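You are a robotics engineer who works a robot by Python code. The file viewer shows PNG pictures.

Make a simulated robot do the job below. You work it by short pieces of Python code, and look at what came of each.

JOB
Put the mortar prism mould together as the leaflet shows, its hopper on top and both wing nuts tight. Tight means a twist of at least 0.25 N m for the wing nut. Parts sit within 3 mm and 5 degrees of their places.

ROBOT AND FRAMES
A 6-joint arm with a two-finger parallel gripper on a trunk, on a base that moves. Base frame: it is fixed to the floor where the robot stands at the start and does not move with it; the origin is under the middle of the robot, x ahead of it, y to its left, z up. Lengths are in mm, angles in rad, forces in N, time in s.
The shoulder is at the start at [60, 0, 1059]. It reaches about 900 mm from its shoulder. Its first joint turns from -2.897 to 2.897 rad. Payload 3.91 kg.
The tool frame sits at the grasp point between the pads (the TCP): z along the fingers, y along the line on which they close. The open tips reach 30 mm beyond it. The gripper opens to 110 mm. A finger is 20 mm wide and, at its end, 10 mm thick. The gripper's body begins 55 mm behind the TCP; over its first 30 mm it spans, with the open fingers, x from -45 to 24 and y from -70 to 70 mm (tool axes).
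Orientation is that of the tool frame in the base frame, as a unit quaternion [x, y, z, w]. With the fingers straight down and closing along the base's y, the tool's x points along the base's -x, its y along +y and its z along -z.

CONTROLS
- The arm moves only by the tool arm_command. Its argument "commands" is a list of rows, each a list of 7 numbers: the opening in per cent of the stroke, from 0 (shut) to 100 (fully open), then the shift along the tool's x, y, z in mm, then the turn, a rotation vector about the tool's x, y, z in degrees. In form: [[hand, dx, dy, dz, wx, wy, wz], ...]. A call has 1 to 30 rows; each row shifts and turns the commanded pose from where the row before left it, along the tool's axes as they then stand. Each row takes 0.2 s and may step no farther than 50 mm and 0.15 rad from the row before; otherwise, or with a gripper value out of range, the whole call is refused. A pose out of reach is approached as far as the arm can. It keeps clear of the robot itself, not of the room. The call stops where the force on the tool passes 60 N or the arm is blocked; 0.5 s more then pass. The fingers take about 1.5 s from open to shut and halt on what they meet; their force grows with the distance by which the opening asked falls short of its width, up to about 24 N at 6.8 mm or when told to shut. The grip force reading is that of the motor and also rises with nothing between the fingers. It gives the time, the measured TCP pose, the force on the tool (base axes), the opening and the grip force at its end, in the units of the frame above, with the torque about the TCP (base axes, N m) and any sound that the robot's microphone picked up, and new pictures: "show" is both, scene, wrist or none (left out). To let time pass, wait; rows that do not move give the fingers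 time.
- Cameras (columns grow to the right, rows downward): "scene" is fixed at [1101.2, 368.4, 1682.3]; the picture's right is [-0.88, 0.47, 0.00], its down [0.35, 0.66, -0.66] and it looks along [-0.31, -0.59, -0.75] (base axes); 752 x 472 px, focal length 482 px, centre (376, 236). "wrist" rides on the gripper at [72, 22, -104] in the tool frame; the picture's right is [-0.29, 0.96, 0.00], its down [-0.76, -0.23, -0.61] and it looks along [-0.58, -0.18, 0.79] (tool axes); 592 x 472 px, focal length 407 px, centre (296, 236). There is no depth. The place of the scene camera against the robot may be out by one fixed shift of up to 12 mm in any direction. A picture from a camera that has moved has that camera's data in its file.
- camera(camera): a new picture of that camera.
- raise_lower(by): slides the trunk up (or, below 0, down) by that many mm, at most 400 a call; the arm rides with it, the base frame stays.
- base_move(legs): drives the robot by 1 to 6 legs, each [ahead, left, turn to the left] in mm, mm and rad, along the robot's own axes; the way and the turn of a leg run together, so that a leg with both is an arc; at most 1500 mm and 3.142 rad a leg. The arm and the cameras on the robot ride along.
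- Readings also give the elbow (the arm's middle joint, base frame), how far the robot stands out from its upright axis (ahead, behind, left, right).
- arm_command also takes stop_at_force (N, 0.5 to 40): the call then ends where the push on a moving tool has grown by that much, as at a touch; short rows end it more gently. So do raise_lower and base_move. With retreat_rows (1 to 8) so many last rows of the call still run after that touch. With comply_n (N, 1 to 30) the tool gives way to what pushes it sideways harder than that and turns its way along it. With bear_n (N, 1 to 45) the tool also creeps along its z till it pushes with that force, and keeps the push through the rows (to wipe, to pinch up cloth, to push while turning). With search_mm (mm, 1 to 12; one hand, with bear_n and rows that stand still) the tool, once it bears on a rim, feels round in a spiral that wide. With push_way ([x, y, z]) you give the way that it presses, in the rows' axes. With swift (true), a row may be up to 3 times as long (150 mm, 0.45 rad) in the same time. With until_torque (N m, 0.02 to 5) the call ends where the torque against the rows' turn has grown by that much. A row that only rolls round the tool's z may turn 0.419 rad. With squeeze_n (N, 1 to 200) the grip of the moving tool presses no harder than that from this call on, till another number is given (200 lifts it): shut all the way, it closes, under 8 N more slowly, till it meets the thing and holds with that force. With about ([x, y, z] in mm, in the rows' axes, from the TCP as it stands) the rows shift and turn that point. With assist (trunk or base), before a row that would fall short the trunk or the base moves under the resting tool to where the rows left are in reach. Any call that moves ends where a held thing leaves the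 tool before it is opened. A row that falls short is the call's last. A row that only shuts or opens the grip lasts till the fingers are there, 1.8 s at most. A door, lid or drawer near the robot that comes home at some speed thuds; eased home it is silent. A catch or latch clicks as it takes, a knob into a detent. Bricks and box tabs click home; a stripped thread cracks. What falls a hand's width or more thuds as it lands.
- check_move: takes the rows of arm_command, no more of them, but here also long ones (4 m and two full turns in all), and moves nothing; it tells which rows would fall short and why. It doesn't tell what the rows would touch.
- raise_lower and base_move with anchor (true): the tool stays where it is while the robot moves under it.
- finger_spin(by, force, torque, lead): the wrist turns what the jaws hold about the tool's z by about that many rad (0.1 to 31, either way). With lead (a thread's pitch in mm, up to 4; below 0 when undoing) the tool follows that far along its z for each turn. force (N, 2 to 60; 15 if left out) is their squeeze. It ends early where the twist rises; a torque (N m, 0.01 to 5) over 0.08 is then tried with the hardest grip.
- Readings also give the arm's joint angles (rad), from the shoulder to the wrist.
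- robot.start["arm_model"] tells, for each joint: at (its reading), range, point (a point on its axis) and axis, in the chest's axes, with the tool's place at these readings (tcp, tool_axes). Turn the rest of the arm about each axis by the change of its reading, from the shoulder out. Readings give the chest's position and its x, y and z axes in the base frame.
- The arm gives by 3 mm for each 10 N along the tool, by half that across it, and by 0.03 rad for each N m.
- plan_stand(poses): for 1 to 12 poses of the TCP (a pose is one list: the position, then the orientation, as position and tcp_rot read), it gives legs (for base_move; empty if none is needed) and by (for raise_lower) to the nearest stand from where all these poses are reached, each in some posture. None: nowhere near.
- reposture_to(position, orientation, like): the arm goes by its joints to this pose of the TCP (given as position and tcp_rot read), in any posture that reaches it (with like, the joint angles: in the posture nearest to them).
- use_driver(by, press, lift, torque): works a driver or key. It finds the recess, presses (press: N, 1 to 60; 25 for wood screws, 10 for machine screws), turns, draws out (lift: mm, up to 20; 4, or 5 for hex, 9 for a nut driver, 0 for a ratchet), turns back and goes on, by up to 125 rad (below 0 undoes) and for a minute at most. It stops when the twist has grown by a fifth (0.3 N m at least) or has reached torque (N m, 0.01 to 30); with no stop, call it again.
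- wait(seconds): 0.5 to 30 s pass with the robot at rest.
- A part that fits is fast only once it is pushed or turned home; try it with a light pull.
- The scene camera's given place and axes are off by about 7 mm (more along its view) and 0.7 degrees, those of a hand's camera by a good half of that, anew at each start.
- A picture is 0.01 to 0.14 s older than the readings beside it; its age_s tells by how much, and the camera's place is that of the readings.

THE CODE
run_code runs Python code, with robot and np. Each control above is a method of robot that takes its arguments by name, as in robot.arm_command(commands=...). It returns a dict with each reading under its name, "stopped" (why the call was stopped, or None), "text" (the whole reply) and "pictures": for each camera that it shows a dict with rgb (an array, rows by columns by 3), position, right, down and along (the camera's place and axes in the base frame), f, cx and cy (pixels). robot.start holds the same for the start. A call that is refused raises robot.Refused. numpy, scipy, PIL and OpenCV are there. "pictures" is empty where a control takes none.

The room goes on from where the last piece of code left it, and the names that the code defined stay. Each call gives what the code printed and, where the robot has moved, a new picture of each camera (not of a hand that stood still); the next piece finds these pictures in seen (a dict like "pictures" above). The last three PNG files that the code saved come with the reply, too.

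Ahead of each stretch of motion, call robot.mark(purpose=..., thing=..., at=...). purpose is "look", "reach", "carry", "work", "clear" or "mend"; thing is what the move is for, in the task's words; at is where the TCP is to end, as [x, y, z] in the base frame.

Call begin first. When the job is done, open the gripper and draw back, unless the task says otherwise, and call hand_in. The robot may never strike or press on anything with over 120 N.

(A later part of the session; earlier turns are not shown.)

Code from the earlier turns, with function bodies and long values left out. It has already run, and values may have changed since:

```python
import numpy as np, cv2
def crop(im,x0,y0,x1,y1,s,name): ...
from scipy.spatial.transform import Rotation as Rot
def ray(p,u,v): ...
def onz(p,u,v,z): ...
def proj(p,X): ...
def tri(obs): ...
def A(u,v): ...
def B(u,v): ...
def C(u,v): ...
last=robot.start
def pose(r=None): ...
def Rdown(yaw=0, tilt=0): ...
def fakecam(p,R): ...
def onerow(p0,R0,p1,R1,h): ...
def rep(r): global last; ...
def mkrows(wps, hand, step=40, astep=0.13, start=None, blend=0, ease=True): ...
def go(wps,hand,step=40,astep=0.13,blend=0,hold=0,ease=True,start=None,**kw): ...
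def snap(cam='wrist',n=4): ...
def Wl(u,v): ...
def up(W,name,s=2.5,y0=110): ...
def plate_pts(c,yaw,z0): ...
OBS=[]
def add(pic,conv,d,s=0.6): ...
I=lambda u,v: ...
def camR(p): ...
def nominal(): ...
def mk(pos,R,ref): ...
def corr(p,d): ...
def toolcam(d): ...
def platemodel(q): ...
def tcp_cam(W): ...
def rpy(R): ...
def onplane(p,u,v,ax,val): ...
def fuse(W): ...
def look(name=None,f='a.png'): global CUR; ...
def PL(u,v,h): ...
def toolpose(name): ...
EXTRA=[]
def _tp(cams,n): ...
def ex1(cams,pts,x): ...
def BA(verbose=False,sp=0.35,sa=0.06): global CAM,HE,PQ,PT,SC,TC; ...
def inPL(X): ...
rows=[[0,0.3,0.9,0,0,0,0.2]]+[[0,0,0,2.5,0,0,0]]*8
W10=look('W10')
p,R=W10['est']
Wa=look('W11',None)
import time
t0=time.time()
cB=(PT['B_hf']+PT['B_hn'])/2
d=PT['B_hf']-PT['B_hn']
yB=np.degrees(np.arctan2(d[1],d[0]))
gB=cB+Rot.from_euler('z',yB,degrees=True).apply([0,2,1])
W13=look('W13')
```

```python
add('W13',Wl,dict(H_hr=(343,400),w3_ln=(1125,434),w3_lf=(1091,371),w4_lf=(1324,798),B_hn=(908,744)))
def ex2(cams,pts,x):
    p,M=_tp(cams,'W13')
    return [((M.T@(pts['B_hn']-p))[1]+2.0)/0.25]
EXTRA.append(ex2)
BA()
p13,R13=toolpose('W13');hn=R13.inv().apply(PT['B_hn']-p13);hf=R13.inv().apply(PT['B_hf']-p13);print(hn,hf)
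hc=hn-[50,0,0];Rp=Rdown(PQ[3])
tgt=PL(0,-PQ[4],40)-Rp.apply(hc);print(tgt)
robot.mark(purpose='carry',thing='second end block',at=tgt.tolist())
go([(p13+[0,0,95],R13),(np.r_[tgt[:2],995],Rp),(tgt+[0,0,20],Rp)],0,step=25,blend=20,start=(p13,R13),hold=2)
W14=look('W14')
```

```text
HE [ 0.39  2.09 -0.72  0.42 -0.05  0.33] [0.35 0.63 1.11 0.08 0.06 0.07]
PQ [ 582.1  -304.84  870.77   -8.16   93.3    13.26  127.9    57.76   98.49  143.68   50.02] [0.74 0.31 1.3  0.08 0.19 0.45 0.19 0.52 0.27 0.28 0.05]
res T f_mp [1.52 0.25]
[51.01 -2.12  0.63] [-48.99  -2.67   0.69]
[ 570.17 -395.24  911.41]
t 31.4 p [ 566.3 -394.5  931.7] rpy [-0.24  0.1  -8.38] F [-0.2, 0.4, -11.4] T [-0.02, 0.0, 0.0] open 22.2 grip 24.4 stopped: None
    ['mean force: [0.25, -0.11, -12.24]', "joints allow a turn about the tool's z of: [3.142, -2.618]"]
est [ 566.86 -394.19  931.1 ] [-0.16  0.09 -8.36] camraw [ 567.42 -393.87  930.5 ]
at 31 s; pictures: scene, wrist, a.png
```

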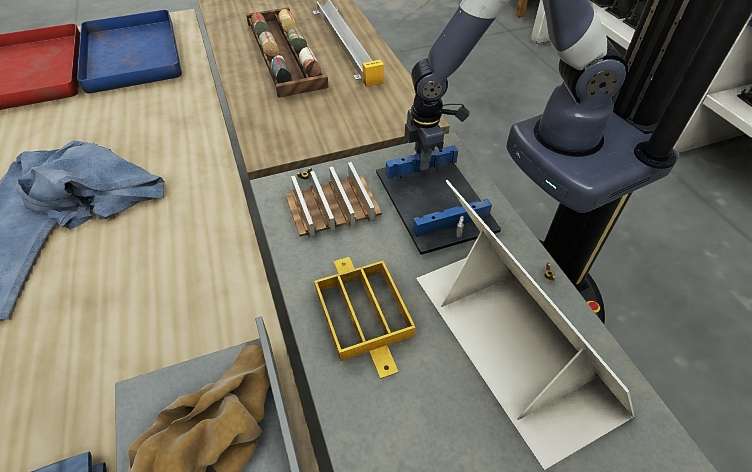

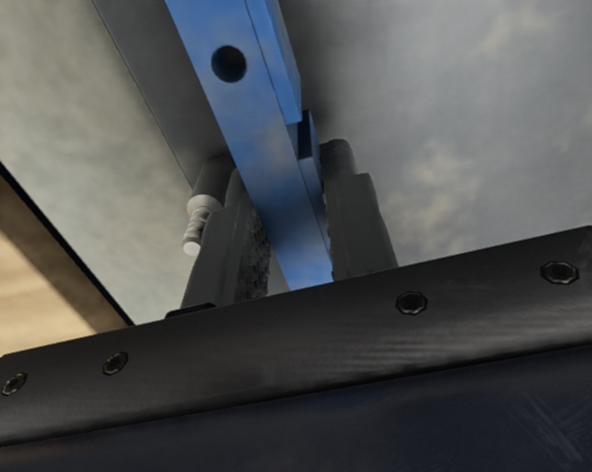

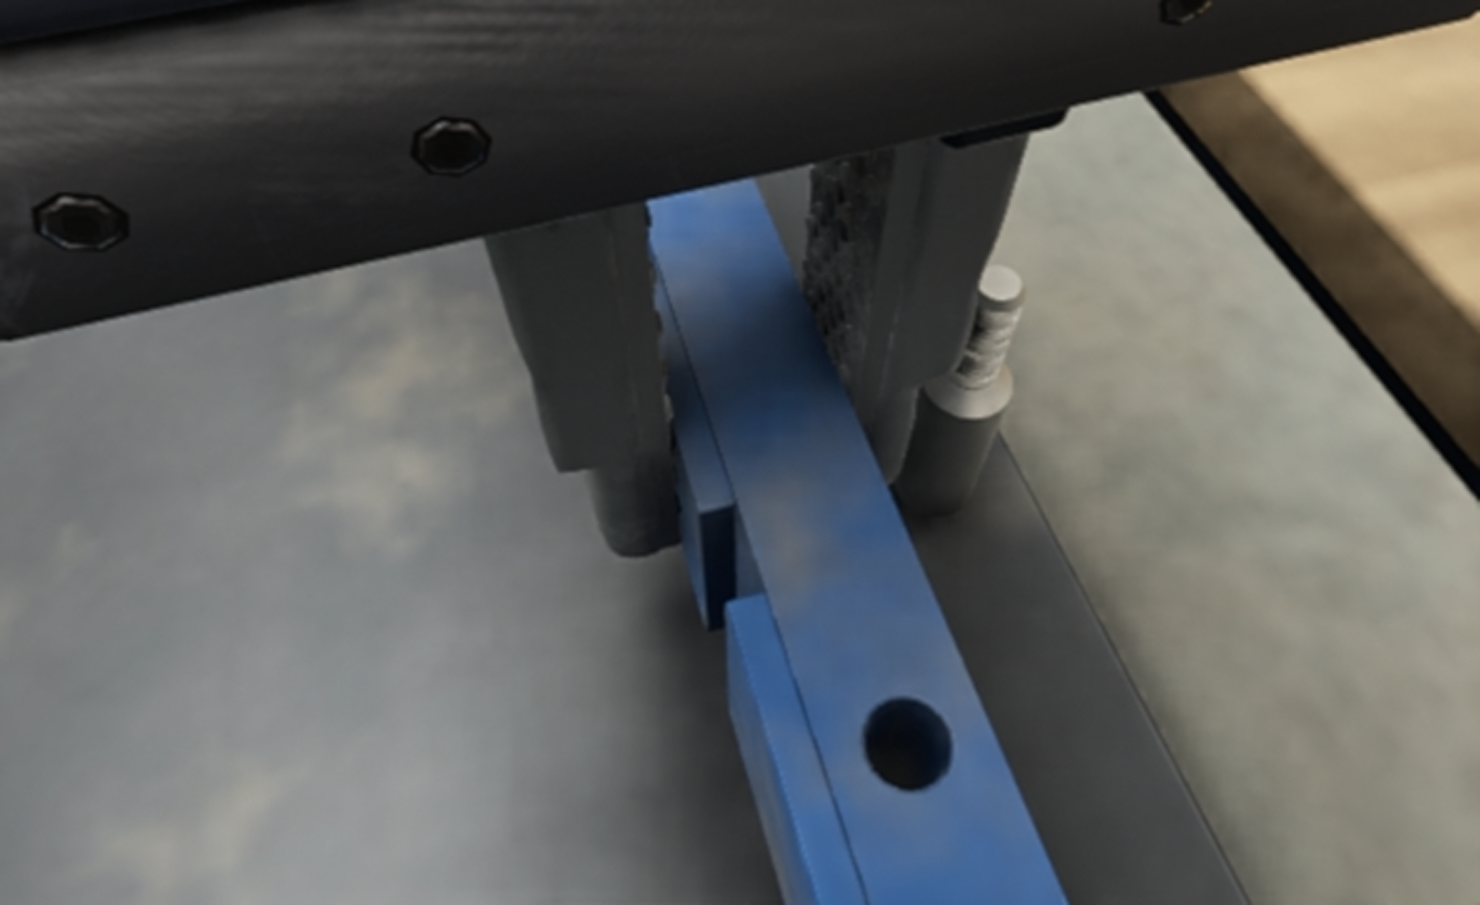

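```python
add('W14',Wl,dict(s_r=(1000,283)))
BA()
p,R=toolpose('W14');print(p,rpy(R))
p13,R13=toolpose('W13');hn=R13.inv().apply(PT['B_hn']-p13);hf=hn-[100,0,0];hc=hn-[50,0,0]
print(inPL(p+R.apply(hn+[0,0,40])),inPL(p+R.apply(hf+[0,0,40])))
print([onz(TC,*Wl(*uv),hn[2]) for uv in [(757,182),(1066,903),(655,275),(873,903)]])
# keep track of the commanded pose
CMD=(p+[0.6,-0.1,0.2],Rot.from_euler('xyz',[-0.2,0.05,-8.43],degrees=True)*Rdown())
HIST=[]
def run(rows,**kw):
    global CMD
    r=rep(robot.arm_command(commands=rows,**kw))
    p,R=CMD;path=[(p,R)]
    for w in rows:
        p=p+R.apply(w[1:4]);R=R*Rot.from_rotvec(np.radians(w[4:7]));path.append((p,R))
    if r['stopped']:
        import re
        m=re.search(r'row (\d+)',r['stopped']); k=int(m.group(1)) if m else len(rows)
        p,R=path[k];p=np.r_[p[:2],r['position'][2]-0.5]
    if 'bear_n' in kw or 'comply_n' in kw: p,R=pose(r)
    CMD=(p,R);return r
def go(wps,hand,step=40,astep=0.13,blend=0,hold=0,ease=True,start=None,**kw):
    rows=mkrows(wps,hand,step,astep,start or CMD,blend,ease)
    rows+= [[rows[-1][0],0,0,0,0,0,0]]*hold
    assert len(rows)<=30,len(rows)
    return run(rows,**kw)
def upd(p,R,g=0.3):
    global CMD
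    dp=p-CMD[0];dr=(R*CMD[1].inv()).as_rotvec()
    print('actual-cmd',dp,np.degrees(dr));HIST.append((dp,np.degrees(dr),last['joint angles']))
    CMD=(CMD[0]+g*dp,Rot.from_rotvec(g*dr)*CMD[1])
Rp=Rdown(PQ[3])
t1=PL(0,-PQ[4],40+16)-Rp.apply(hc);t2=PL(0,-PQ[4],40-7)-Rp.apply(hc);print(t1,t2)
go([(t1,Rp),(t2,Rp)],0,step=2.5,stop_at_force=11,ease=False)
W15=look('W15');upd(*W15['est'])
```

```text
HE [ 0.51  2.1  -0.42  0.44 -0.08  0.34] [0.34 0.63 1.09 0.08 0.06 0.07]
PQ [ 582.12 -305.    870.38   -8.2    93.33   13.29  128.03   57.81   98.5   143.74   50.02] [0.74 0.3  1.28 0.07 0.19 0.45 0.18 0.52 0.27 0.28 0.05]
[ 567.53 -393.66  931.24] [-0.14  0.06 -8.33]
[-52.69 -91.94  19.96] [ 47.31 -92.17  19.85]
[array([-27.98, -11.56,   0.96]), array([ 67.93, -10.64,   0.96]), array([-15.4 ,   7.03,   0.96]), array([62.7 ,  6.3 ,  0.96])]
[ 569.95 -395.4   927.34] [ 569.95 -395.4   904.34]
t 33.1 p [ 571.2 -396.8  926.1] rpy [ 0.56  0.15 -8.02] F [-0.1, 1.7, -9.6] T [0.1, 0.01, 0.04] open 22.2 grip 24.2 stopped: stopped in row 6: the force on the tool changed by as much as was asked; the commanded pose now lies on the row's line, as far along as the tool got
    ["joints allow a turn about the tool's z of: [3.316, -2.618]", "stopped in row 6: the force on the tool changed by as much as was asked; the commanded pose now lies on the row's line, as far along as the tool got"]
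est [ 570.63 -396.2   925.83] [ 0.62  0.14 -8.09] camraw [ 570.07 -395.6   925.56]
actual-cmd [ 0.68 -0.8   0.23] [0.63 0.05 0.11]
at 33 s; pictures: scene, wrist, a.png
```

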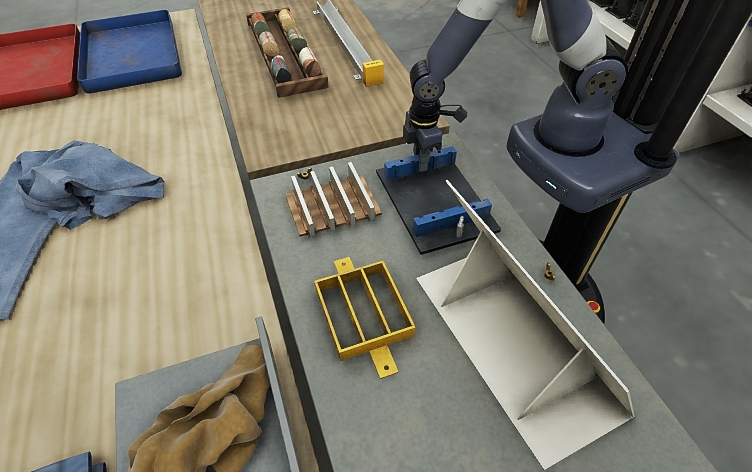

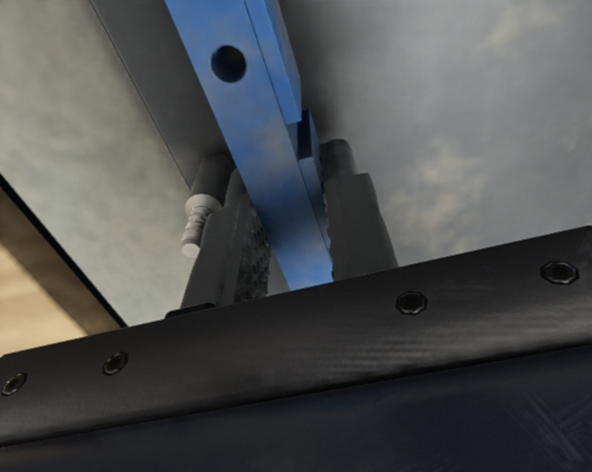

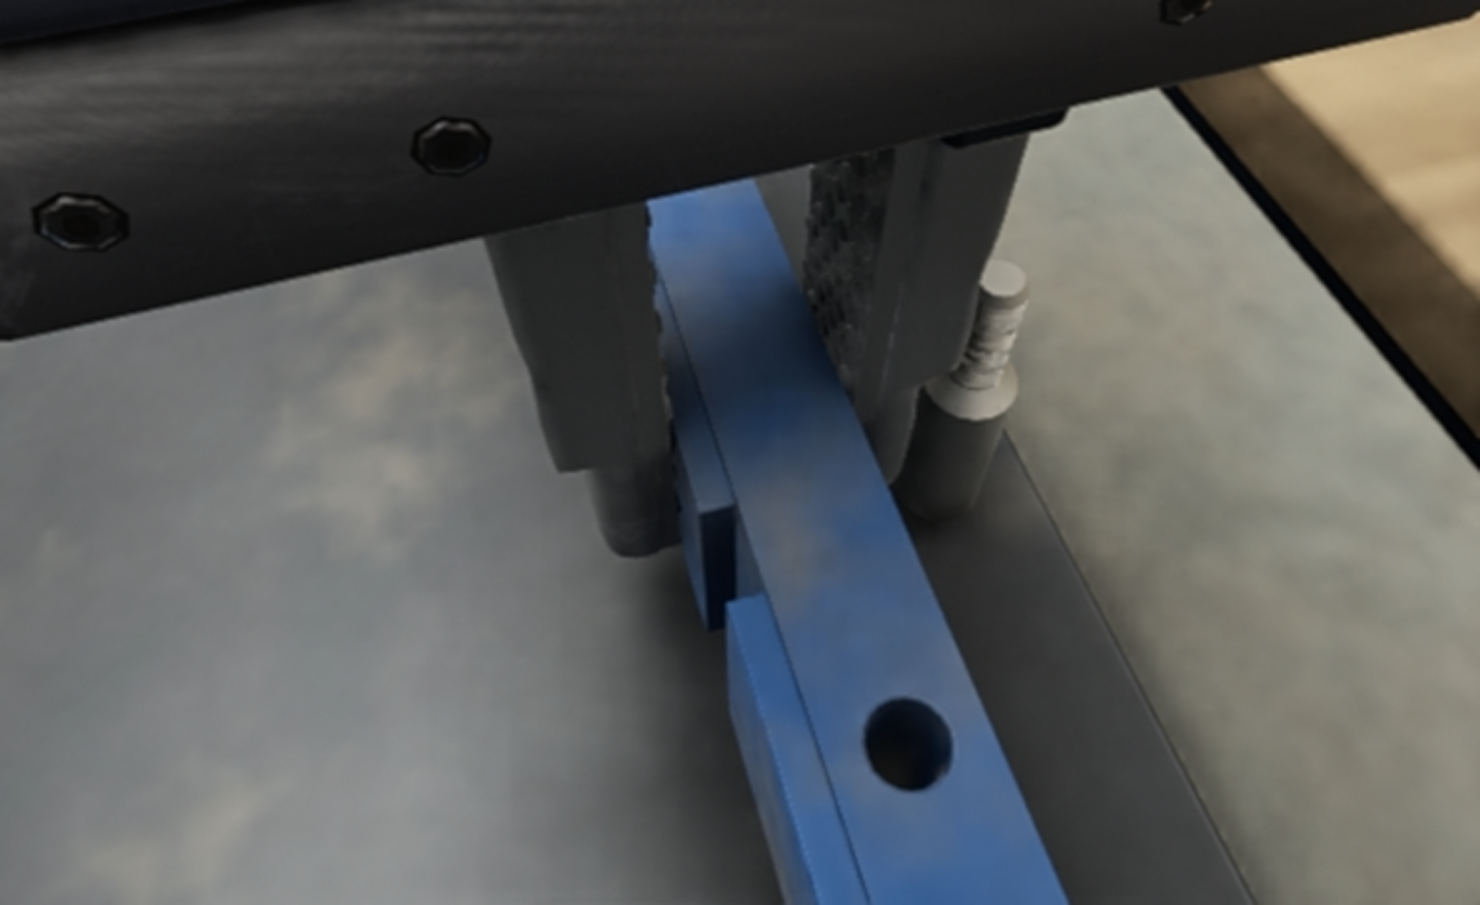

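```python
add('W15',Wl,dict(s_r=(1003.5,276.5)))
BA()
p,R=toolpose('W15');print(p,rpy(R))
p13,R13=toolpose('W13');hn=R13.inv().apply(PT['B_hn']-p13);hf=hn-[100,0.8,0]
print(inPL(p+R.apply(hn+[0,0,40])),inPL(p+R.apply(hf+[0,0,40])))
p6,R6=toolpose('W6');an=R6.inv().apply(PT['A_hn']-p6);af=R6.inv().apply(PT['A_hf']-p6)
for n in('W9','W10'):
    p_,R_=toolpose(n);print(n,inPL(p_+R_.apply(an+[0,0,40])),inPL(p_+R_.apply(af+[0,0,40])))
print([onz(TC,*Wl(*uv),an[2]) for uv in [(819,903),(683,462),(750,238),(1022,903),(776,232),(1071,903)]])
```

```text
HE [ 0.48  2.1  -0.51  0.43 -0.07  0.33] [0.34 0.63 1.09 0.08 0.06 0.07]
PQ [ 582.11 -304.97  870.5    -8.19   93.33   13.28  128.01   57.81   98.5   143.73   50.02] [0.74 0.29 1.27 0.07 0.19 0.45 0.17 0.51 0.27 0.28 0.05]
res T f_mp [1.29 0.31]
[ 570.46 -396.26  925.77] [ 0.62  0.15 -8.1 ]
[-49.52 -93.78  14.52] [ 50.48 -94.43  14.25]
W9 [-49.82  92.27  14.45] [50.15 92.74 14.84]
W10 [-50.46  93.02   1.4 ] [49.51 93.31  1.46]
[array([61.38, 11.13, -0.19]), array([14.03, 11.04, -0.19]), array([-17.  ,  -7.02,  -0.19]), array([66.83, -6.5 , -0.19]), array([-16.98, -10.8 ,  -0.19]), array([ 68.14, -10.75,  -0.19])]
at 33 s; pictures: none, as the robot has not moved
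```

```python
run([[0,1.0,0.9,0,0,0,-0.15]]+[[0,0,0,2.5,0,0,0]]*9,stop_at_force=11)
W16=look('W16');upd(*W16['est'])
```

```text
t 35.4 p [ 570.3 -395.6  912.6] rpy [ 0.56  0.27 -8.02] F [0.5, 3.3, -10.7] T [0.1, -0.04, 0.01] open 22.2 grip 24.5 stopped: stopped in row 9: the force on the tool changed by as much as was asked; the commanded pose now lies on the row's line, as far along as the tool got
    ["joints allow a turn about the tool's z of: [3.316, -2.618]", "stopped in row 9: the force on the tool changed by as much as was asked; the commanded pose now lies on the row's line, as far along as the tool got"]
est [ 570.2  -396.06  912.9 ] [ 0.63  0.21 -8.07] camraw [ 570.1  -396.52  913.2 ]
actual-cmd [ 0.91 -1.52  0.8 ] [ 0.46  0.1  -0.05]
at 35 s; pictures: scene, wrist, a.png
```

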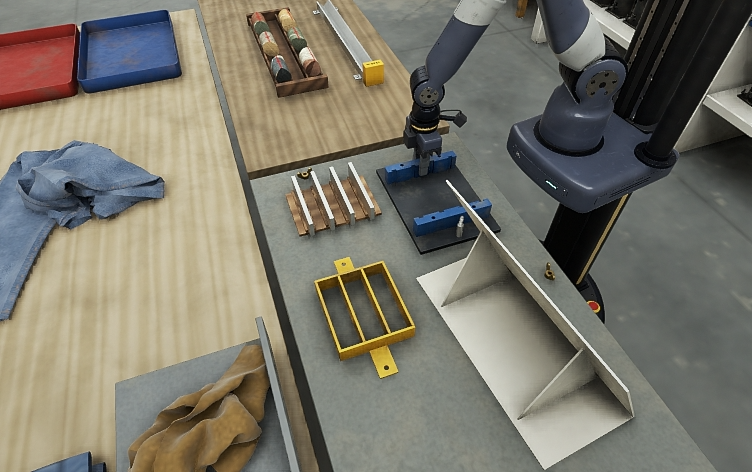

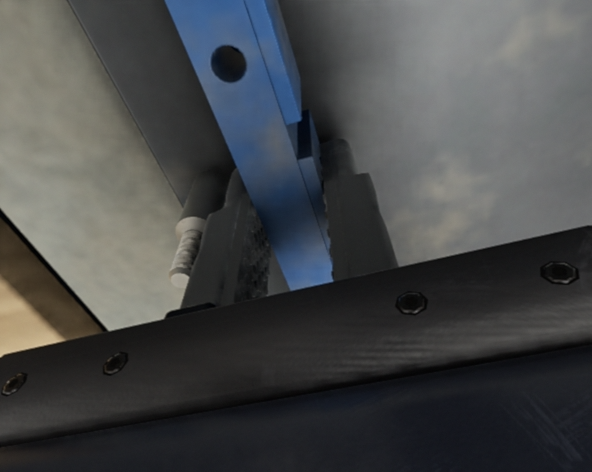

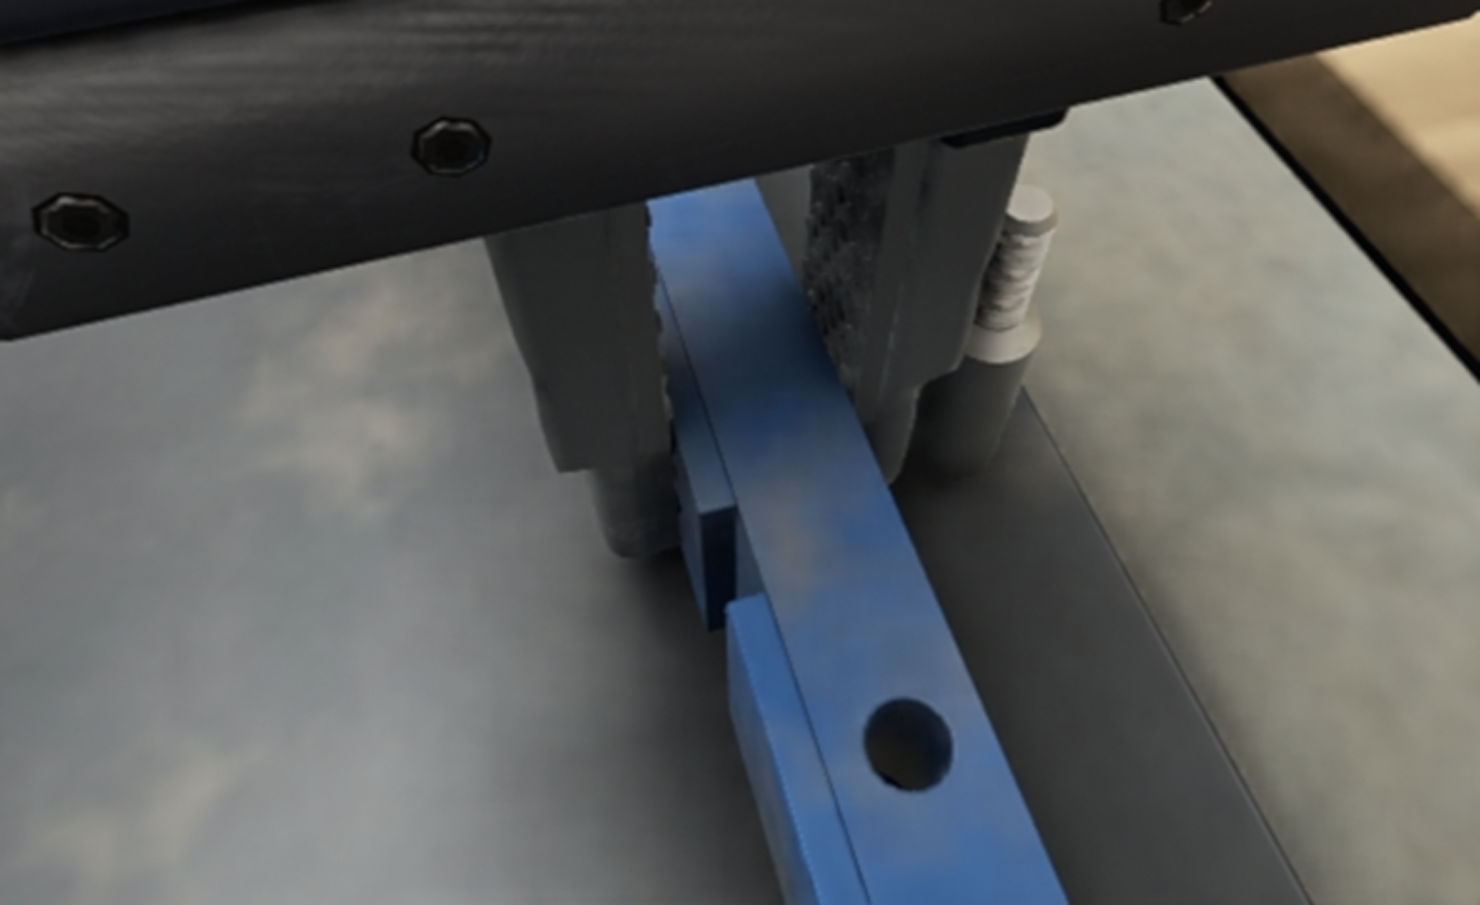

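```python
add('W16',Wl,dict(s_r=(1029,203)))
p,R=CMD
robot.mark(purpose='clear',thing='second end block',at=(p+[0,0,70]).tolist())
run([[0,0,0,2,0,0,0],[27,0,0,0,0,0,0]])
W17=look('W17','b.png');upd(*W17['est'])
p,R=CMD
robot.mark(purpose='reach',thing='first wall',at=[735.1,-395.7,915])
Rw=Rdown(81.7)
go([(p+[0,0,72],R,27),((735.1,-395.7,990),Rw,24)],24,step=30,astep=0.14,blend=15,hold=1)
W18=look('W18');upd(*W18['est'])
```

```text
t 36.3 p [ 570.5 -397.2  911.1] rpy [-0.11 -0.12 -8.15] F [-0.2, 0.0, -0.1] T [0.0, -0.03, -0.04] open 29.0 grip 0.0 stopped: None
    ["joints allow a turn about the tool's z of: [3.316, -2.618]"]
est [ 570.18 -396.81  910.46] [-0.06 -0.17 -8.13] camraw [ 569.87 -396.42  909.82]
actual-cmd [ 0.62 -1.82  0.12] [-0.41 -0.2  -0.1 ]
t 39.6 p [ 732.9 -394.6  991. ] rpy [-0.17  0.15 81.97] F [-0.4, -0.8, 0.8] T [0.03, 0.03, -0.01] open 26.3 grip 0.1 stopped: None
    ["joints allow a turn about the tool's z of: [4.712, -1.222]"]
est [ 732.76 -394.99  991.68] [-0.17  0.09 81.95] camraw [ 732.62 -395.38  992.35]
actual-cmd [-2.34  0.71  1.68] [-0.11 -0.15  0.25]
at 40 s; pictures: scene, wrist, b.png, a.png
```

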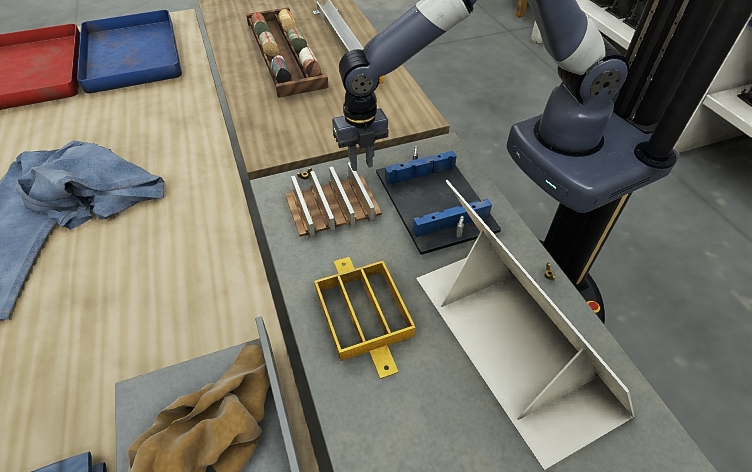

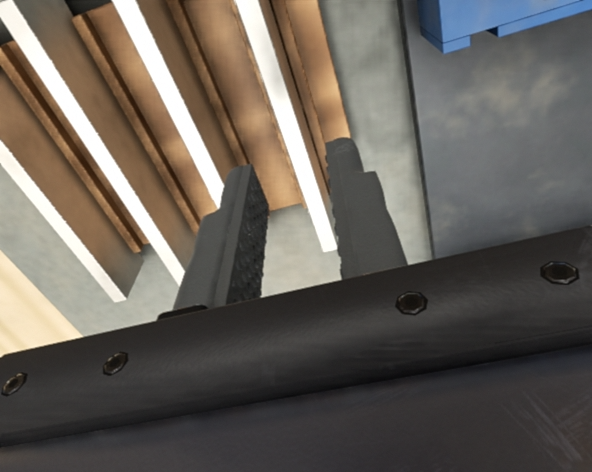

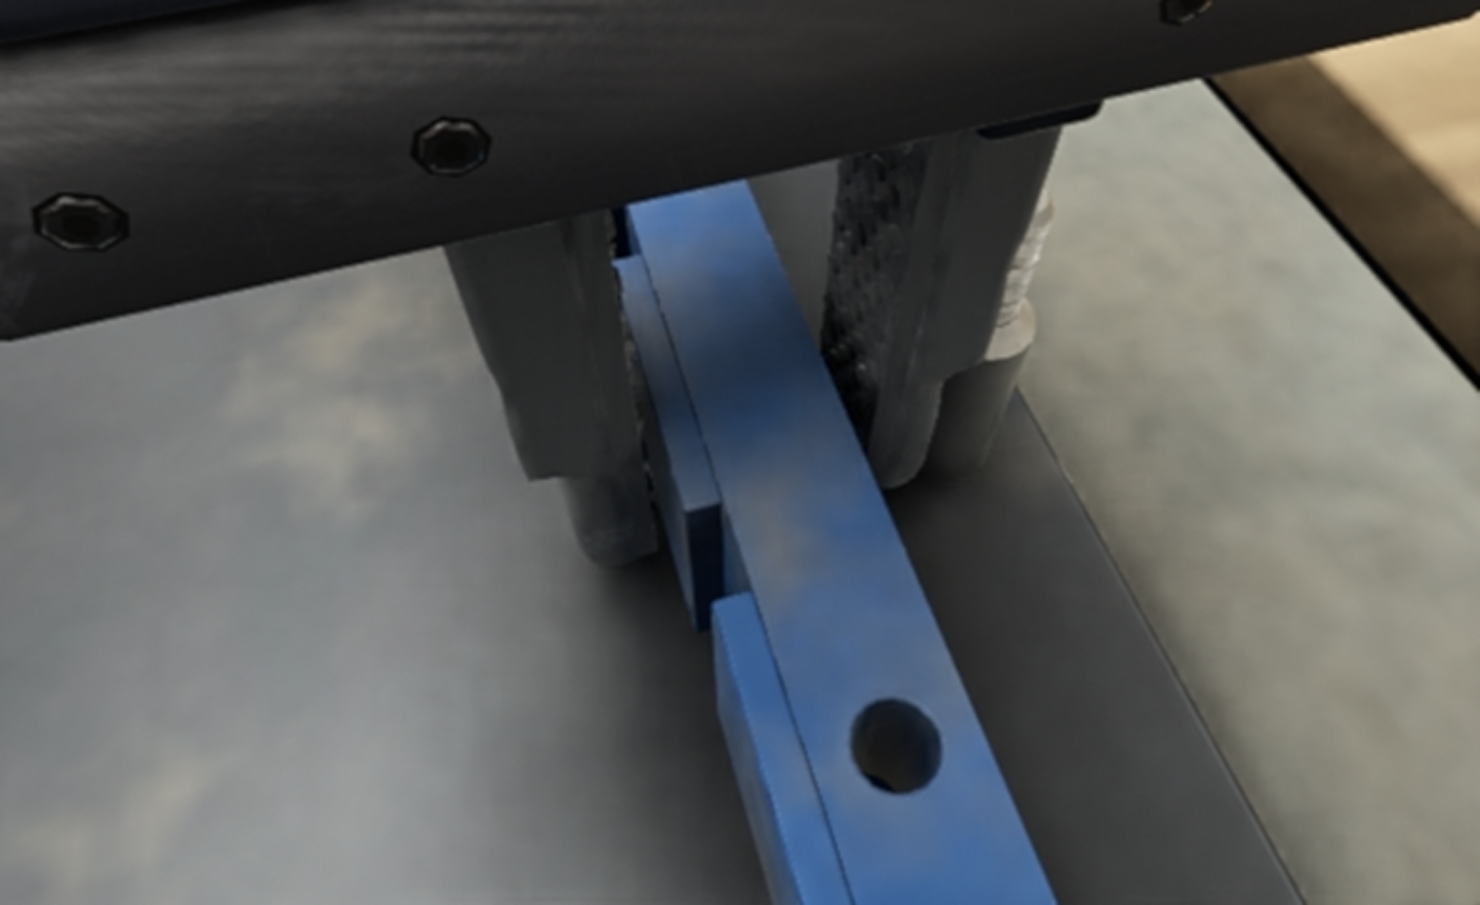

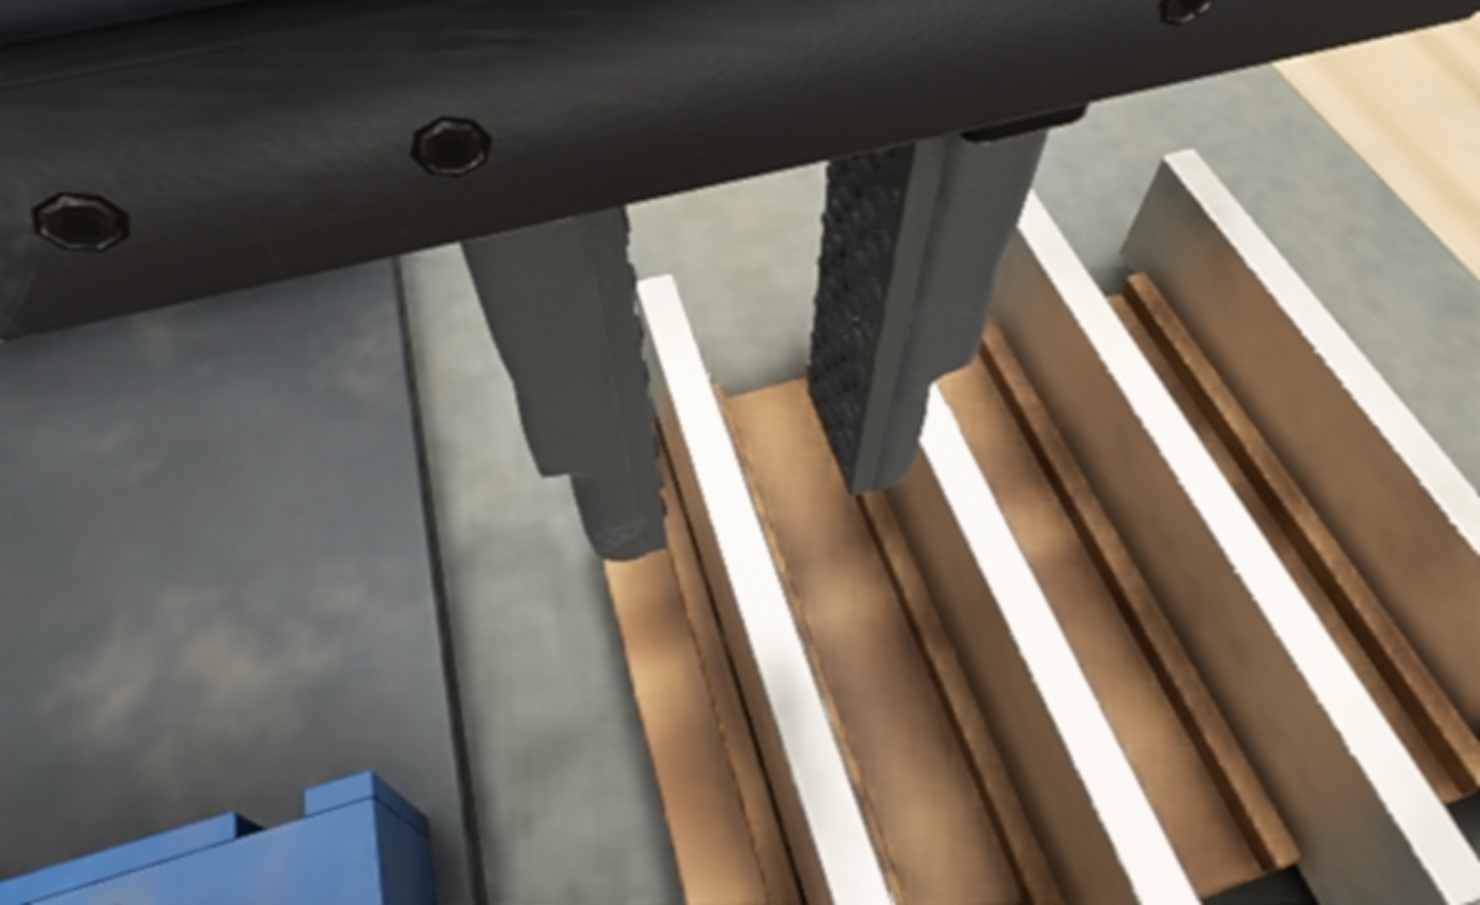

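```python
add('W18',Wl,dict(w1_ln=(1165,154),w4_lf=(671,275)))
BA(True)
AM=robot.start['arm_model']
JI=[0,1,3,4,5,6]
def fk(q,chest=None,full=False):
    M=np.eye(3);t=np.zeros(3);pts=[];axs=[]
    for i in JI:
        a=M@np.array(AM['axis'][i]);o=M@np.array(AM['point'][i])+t
        Q=Rot.from_rotvec(a*(q[i]-AM['at'][i])).as_matrix();M=Q@M;t=Q@(t-o)+o;pts.append(o);axs.append(a)
    p=M@np.array(AM['tcp'])+t;R=M@np.array(AM['tool_axes']).T
    c=np.array((chest or last)['chest position']);Cx=np.array((chest or last)['chest axes']).T
    if full: return Cx@p+c,Rot.from_matrix(Cx@R),[Cx@o+c for o in pts],[Cx@a for a in axs]
    return Cx@p+c,Rot.from_matrix(Cx@R)
def jac(q):
    p,R,pts,axs=fk(q,full=True)
    return np.array([np.r_[np.cross(a,p-o),a] for o,a in zip(pts,axs)]).T
for dp,dr,q in HIST: print(q,np.linalg.solve(jac(q),np.r_[dp,np.radians(dr)])*1000)
p,R=fk(last['joint angles']);print(p,rpy(R),last['chest position'],last['chest axes'],last['trunk travel left (down, up)'])
print(toolpose('W18')[0])
zw=PT['w3_lf'][2]
for uv in [(637,281),(671,275),(831,903),(889,903),(922,445),(1135,903),(938,386),(1199,903),(1018,226),(1031,192),(1449,903),(1165,154),(1193,149),(1478,554),(1478,505)]: 
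    X=onz(CAM['W18'],*Wl(*uv),zw);print(uv,X,inPL(X))
for uv in [(371,770),(305,790),(305,818),(237,811),(238,837),(2,882)]: print(uv,inPL(onz(CAM['W18'],*Wl(*uv),PQ[2]+40.3)))
```

```text
HE [ 0.62  2.25 -0.25  0.44 -0.07  0.32] [0.27 0.58 0.93 0.07 0.05 0.07]
PQ [ 582.4  -305.    870.41   -8.17   93.32   13.3   128.04   57.9    98.52  143.73   50.02] [0.53 0.28 1.2  0.07 0.19 0.44 0.17 0.5  0.27 0.27 0.05]
A_hf [ 570.42 -496.76  899.21]
A_hn [ 472.43 -476.95  899.23]
A_nl [ 433.11 -458.7   900.56]
B_fl [ 913.77 -283.89  900.39]
B_fr [ 911.62 -304.47  900.08]
B_hf [ 871.82 -292.46  899.25]
B_hn [ 772.27 -282.91  899.25]
B_nl [ 730.9  -264.8   899.53]
B_nr [ 728.59 -285.77  898.69]
H_fl [964.61 -30.29 895.05]
H_fr [ 943.39 -197.3   892.6 ]
H_hr [ 862.67 -230.22  863.23]
H_nr [ 794.72 -178.5   892.67]
L_tr [ 702.7  -123.76 1123.77]
nut1 [ 827.09 -531.23  870.61]
w1_ln [ 886.5  -333.02  906.83]
w1_rf [ 872.2  -500.01  907.1 ]
w3_lf [ 799.74 -320.77  906.67]
w3_ln [ 791.23 -319.62  906.41]
w4_lf [ 752.59 -314.24  905.68]
[0.424, 0.714, 0.0, 1.913, 0.019, 0.52, -0.298] [  6.88   2.05  -6.72  19.17  10.22 -25.36]
[0.422, 0.75, 0.0, 1.913, 0.021, 0.485, -0.298] [  6.69   0.67  -7.93  13.54  12.37 -17.64]
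[0.419, 0.756, 0.0, 1.915, 0.0, 0.468, -0.274] [  1.05  -0.28  -0.14 -11.3   -5.69  10.82]
[0.284, 0.827, 0.0, 1.351, -0.002, 0.963, -1.712] [-0.53 -9.43 11.98 -1.4  -5.65 -2.97]
[ 732.25 -395.33  990.4 ] [ 0.02  0.11 82.04] [186.0, -254.6, 1143.4] [[1.0, 0.0029, -0.0009], [-0.0029, 1.0, -0.0001], [0.0009, 0.0001, 1.0]] [-584.0, 6.0]
[ 732.54 -395.07  991.34]
(637, 281) [ 744.   -313.22  906.67] [161.13  14.83  36.27]
(671, 275) [ 752.13 -314.98  906.67] [169.43  14.24  36.27]
(831, 903) [ 724.33 -448.14  906.67] [ 160.83 -121.51   36.27]
(889, 903) [ 732.92 -452.18  906.67] [ 169.91 -124.29   36.27]
(922, 445) [ 782.54 -381.03  906.67] [208.91 -46.82  36.27]
(1135, 903) [ 769.37 -469.32  906.67] [ 208.43 -136.08   36.27]
(938, 386) [ 793.62 -369.66  906.67] [218.27 -33.99  36.27]
(1199, 903) [ 778.86 -473.78  906.67] [ 218.45 -139.15   36.27]
(1018, 226) [ 837.19 -337.4   906.67] [256.81   4.14  36.27]
(1031, 192) [ 846.97 -329.02  906.67] [265.3   13.82  36.27]
(1449, 903) [ 815.92 -491.22  906.67] [ 257.62 -151.14   36.27]
(1165, 154) [ 887.39 -332.62  906.67] [305.82  16.    36.27]
(1193, 149) [ 895.42 -334.29  906.67] [314.    15.49  36.27]
(1478, 554) [ 870.05 -449.55  906.67] [ 305.27 -102.21   36.27]
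(1478, 505) [ 878.84 -441.84  906.67] [312.88 -93.32  36.27]
(371, 770) [ 91.63 -79.99  40.3 ]
(305, 790) [ 80.64 -79.96  40.3 ]
(305, 818) [ 80.43 -84.43  40.3 ]
(237, 811) [ 69.56 -79.98  40.3 ]
(238, 837) [ 69.68 -84.14  40.3 ]
(2, 882) [ 33.11 -79.83  40.3 ]
at 40 s; pictures: none, as the robot has not moved
```

```python
g=PL(165.3,-68.6,36.3+9);print(g,CMD[0])
Rw=Rdown(PQ[3]+90)
go([(g+[0.5,0,0],Rw)],24,step=25)
W19=look('W19','b.png');upd(*W19['est'])
run([[0,0,0,0,0,0,0]])
W20=look('W20');upd(*W20['est'],g=0.1)
```

```text
[ 736.27 -396.39  915.71] [ 734.4  -395.49  990.5 ]
t 41.0 p [ 736.3 -396.7  916.1] rpy [-0.17  0.15 81.81] F [0.7, -0.8, -0.1] T [-0.01, 0.04, -0.01] open 26.3 grip 0.1 stopped: None
    ["joints allow a turn about the tool's z of: [4.712, -1.222]"]
est [ 735.96 -396.27  916.48] [-0.07  0.11 81.85] camraw [ 735.61 -395.84  916.85]
actual-cmd [-0.82  0.13  0.77] [-0.12 -0.05  0.02]
t 41.7 p [ 736.1 -397.1  916.5] rpy [-0.17  0.15 81.81] F [1.6, -0.3, 0.4] T [0.01, -0.06, -0.01] open 9.9 grip 23.6 stopped: None
    ['mean force: [0.36, -0.26, 0.23]', "joints allow a turn about the tool's z of: [4.712, -1.222]"]
est [ 735.69 -396.68  916.92] [-0.06  0.12 81.86] camraw [ 735.28 -396.26  917.33]
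actual-cmd [-0.84 -0.32  0.98] [-0.09 -0.03  0.02]
at 42 s; pictures: scene, wrist, b.png, a.png
```

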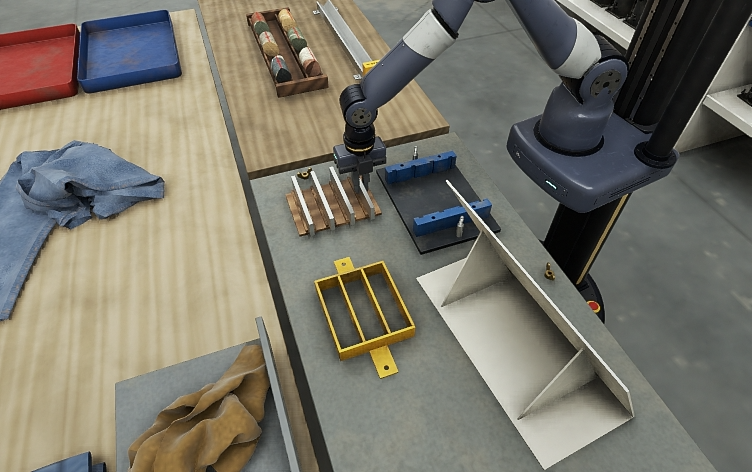

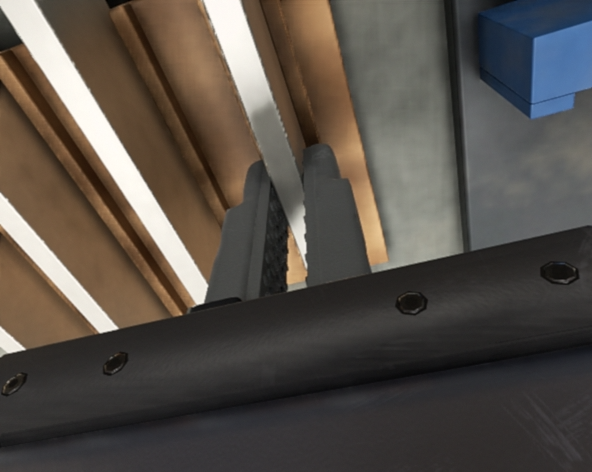

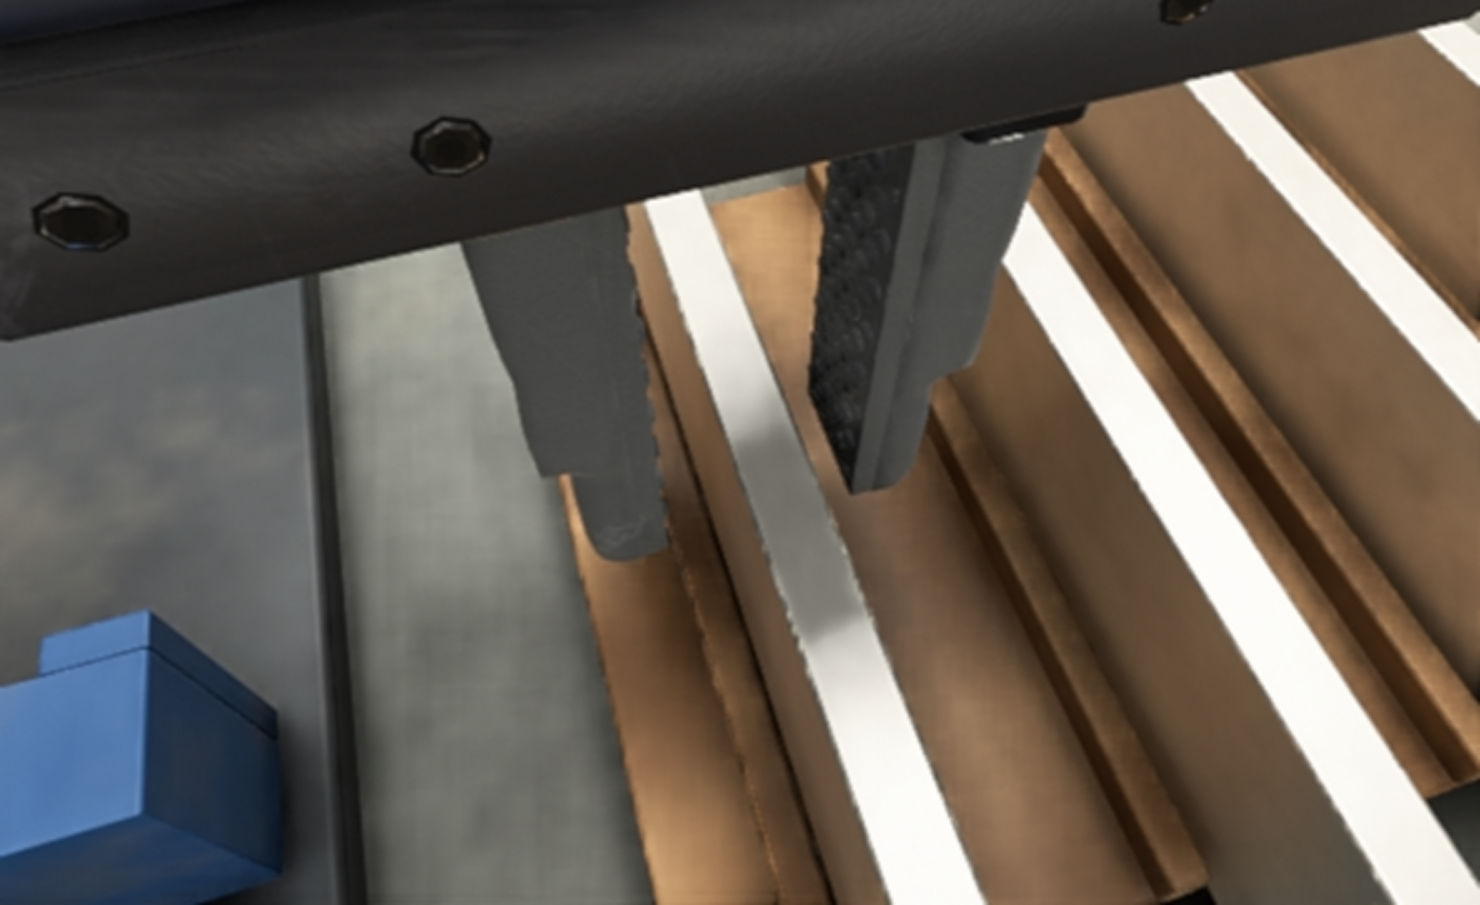

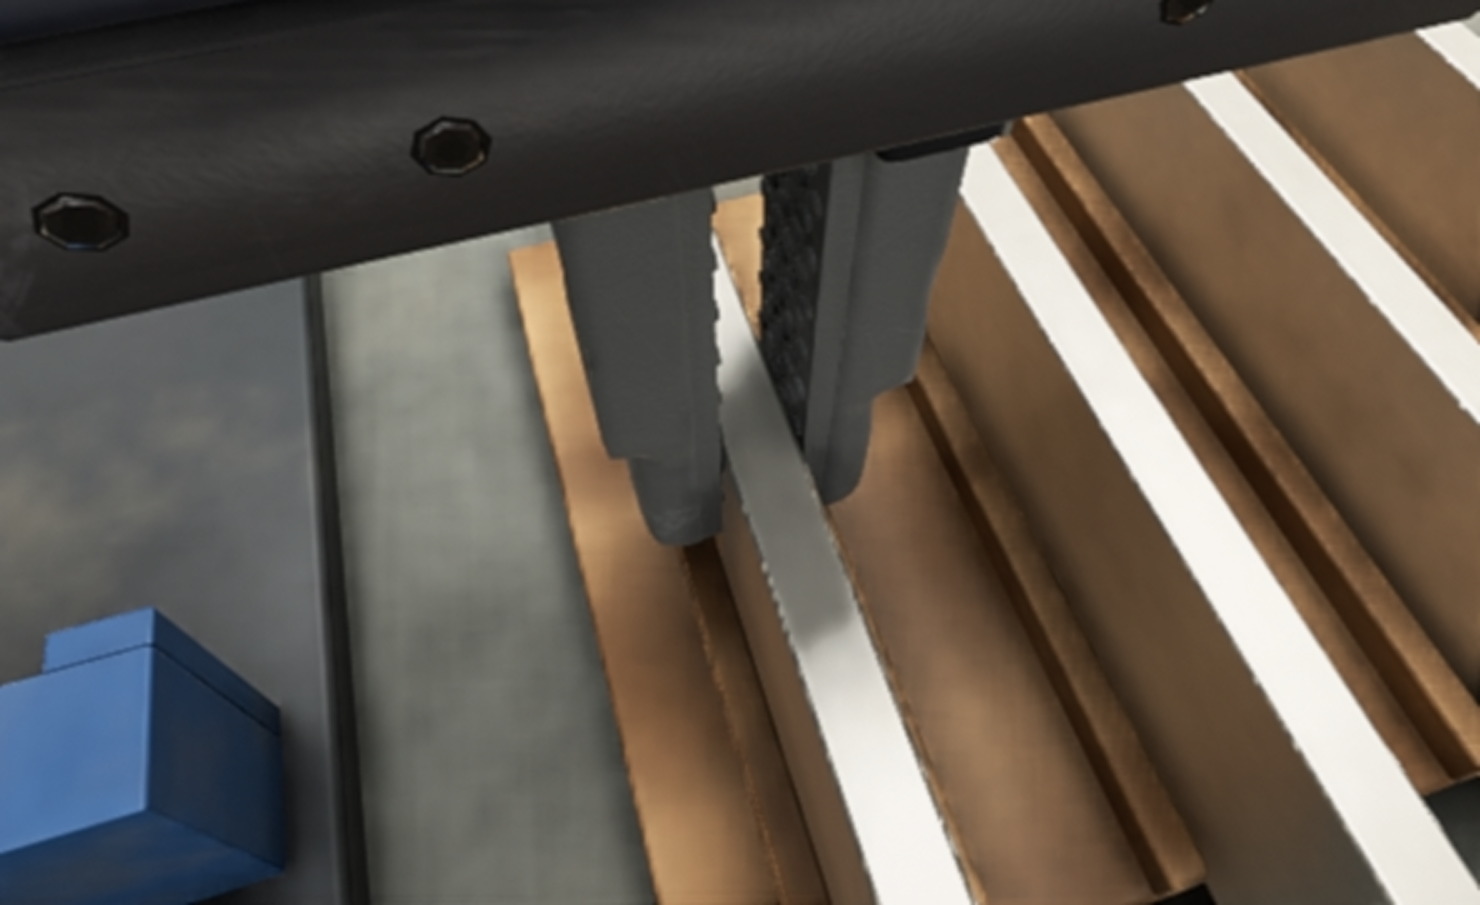

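```python
add('W18',Wl,dict(Bc=(371,770),Bc2=(305,790),rk3=(1277,867),rk2=(1463,798),w1_lf=(1193,149)))
add('W19',Wl,dict(Bc=(150,610),Bc2=(43,637),rk3=(1171,896),rk2=(1455,785)))
add('W20',Wl,dict(Bc=(154,606),Bc2=(48,633),rk3=(1168,895),rk2=(1452,783)))
add('W12',Wl,dict(w1_lf=(811,174),w4_lf=(1124,891)))
add('W3',Wl,dict(w1_lf=(964,634),w4_lf=(1001,879)))
def ex3(cams,pts,x):
    z=[pts[k][2] for k in('w1_ln','w1_lf','w1_rf','w3_lf','w3_ln','w4_lf')]
    return list((np.array(z)-np.mean(z))/0.1)+[(pts['Bc'][2]-x[14]-40)/0.2,(pts['Bc2'][2]-x[14]-40)/0.2]
EXTRA.append(ex3)
BA()
for k in('w1_ln','w1_lf','w1_rf','w3_lf','w3_ln','w4_lf','Bc','Bc2'): print(k,inPL(PT[k]))
zw=PT['w3_lf'][2]
for uv in [(1279,621),(964,634),(1317,691),(973,702),(1362,774),(986,783),(1415,874),(1001,879)]: print(inPL(onz(CAM['W3'],*Wl(*uv),zw)))
p,R=toolpose('W20');print(inPL(p),rpy(R),R.inv().apply(PT['w4_lf']-p))
print([onz(TC,*Wl(*uv),p[2]-zw) for uv in [(880,903),(970,903),(730,465),(716,235)]])
```

```text
code15:32: RuntimeWarning: invalid value encountered in sqrt
  sd=np.sqrt(np.diag(np.linalg.inv(s.jac.T@s.jac)))
HE [ 0.61  2.08 -0.23  0.47 -0.06  0.31] [0.25 0.55 0.9  0.07 0.05 0.07]
PQ [ 582.22 -304.9   870.17   -8.16   93.31   13.33  128.04   57.99   98.53  143.74   50.02] [0.48 0.27 1.15 0.07 0.19 0.43 0.16 0.48 0.27 0.27 0.05]
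res W18 w1_ln [ 0.48 -1.37]
w1_ln [304.97  15.69  36.39]
w1_lf [313.96  15.92  36.38]
w1_rf [ 314.83 -151.94   36.37]
w3_lf [217.4   15.23  36.38]
w3_ln [208.7   15.28  36.38]
w4_lf [169.63  15.17  36.34]
Bc [ 91.74 -79.75  39.98]
Bc2 [ 80.53 -79.58  40.02]
[ 314.59 -151.73   36.38]
[313.67  15.62  36.38]
[ 266.84 -152.49   36.38]
[265.99  16.06  36.38]
[ 218.93 -153.23   36.38]
[217.56  15.43  36.38]
[ 170.83 -153.5    36.38]
[169.37  14.98  36.38]
[164.75 -69.24  46.49] [-0.08  0.31 81.81] [-84.47  -4.83   9.71]
[array([62.08,  4.44, 10.11]), array([64.72, -4.12, 10.11]), array([10.67,  4.5 , 10.11]), array([-27.58,  -4.84,  10.11])]
at 42 s; pictures: none, as the robot has not moved
```

```python
fl=np.ascontiguousarray(W13['rgb'][::-1,::-1])
crop(fl,390,240,510,350,9,'a.png')
c=CAM['W13']
for uv in [(1125,434),(1091,371),(1478,346),(1478,280),(1324,798),(1384,903)]: print(inPL(onz(c,*Wl(*uv),zw)))
for uv in [(1047,571),(1018,519),(1180,861)]: print(inPL(onz(c,*Wl(*uv),zw-40)))
fl=np.ascontiguousarray(W20['rgb'][::-1,::-1])
crop(fl,250,250,420,472,5,'b.png')
```

```text
[208.65  15.25  36.38]
[217.43  15.17  36.38]
[209.27 -31.14  36.38]
[218.   -37.86  36.38]
[169.67  15.4   36.38]
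[161.08  15.21  36.38]
[208.96  14.44  -3.62]
[217.58  15.2   -3.62]
[170.42  14.34  -3.62]
at 42 s; pictures: a.png, b.png
```

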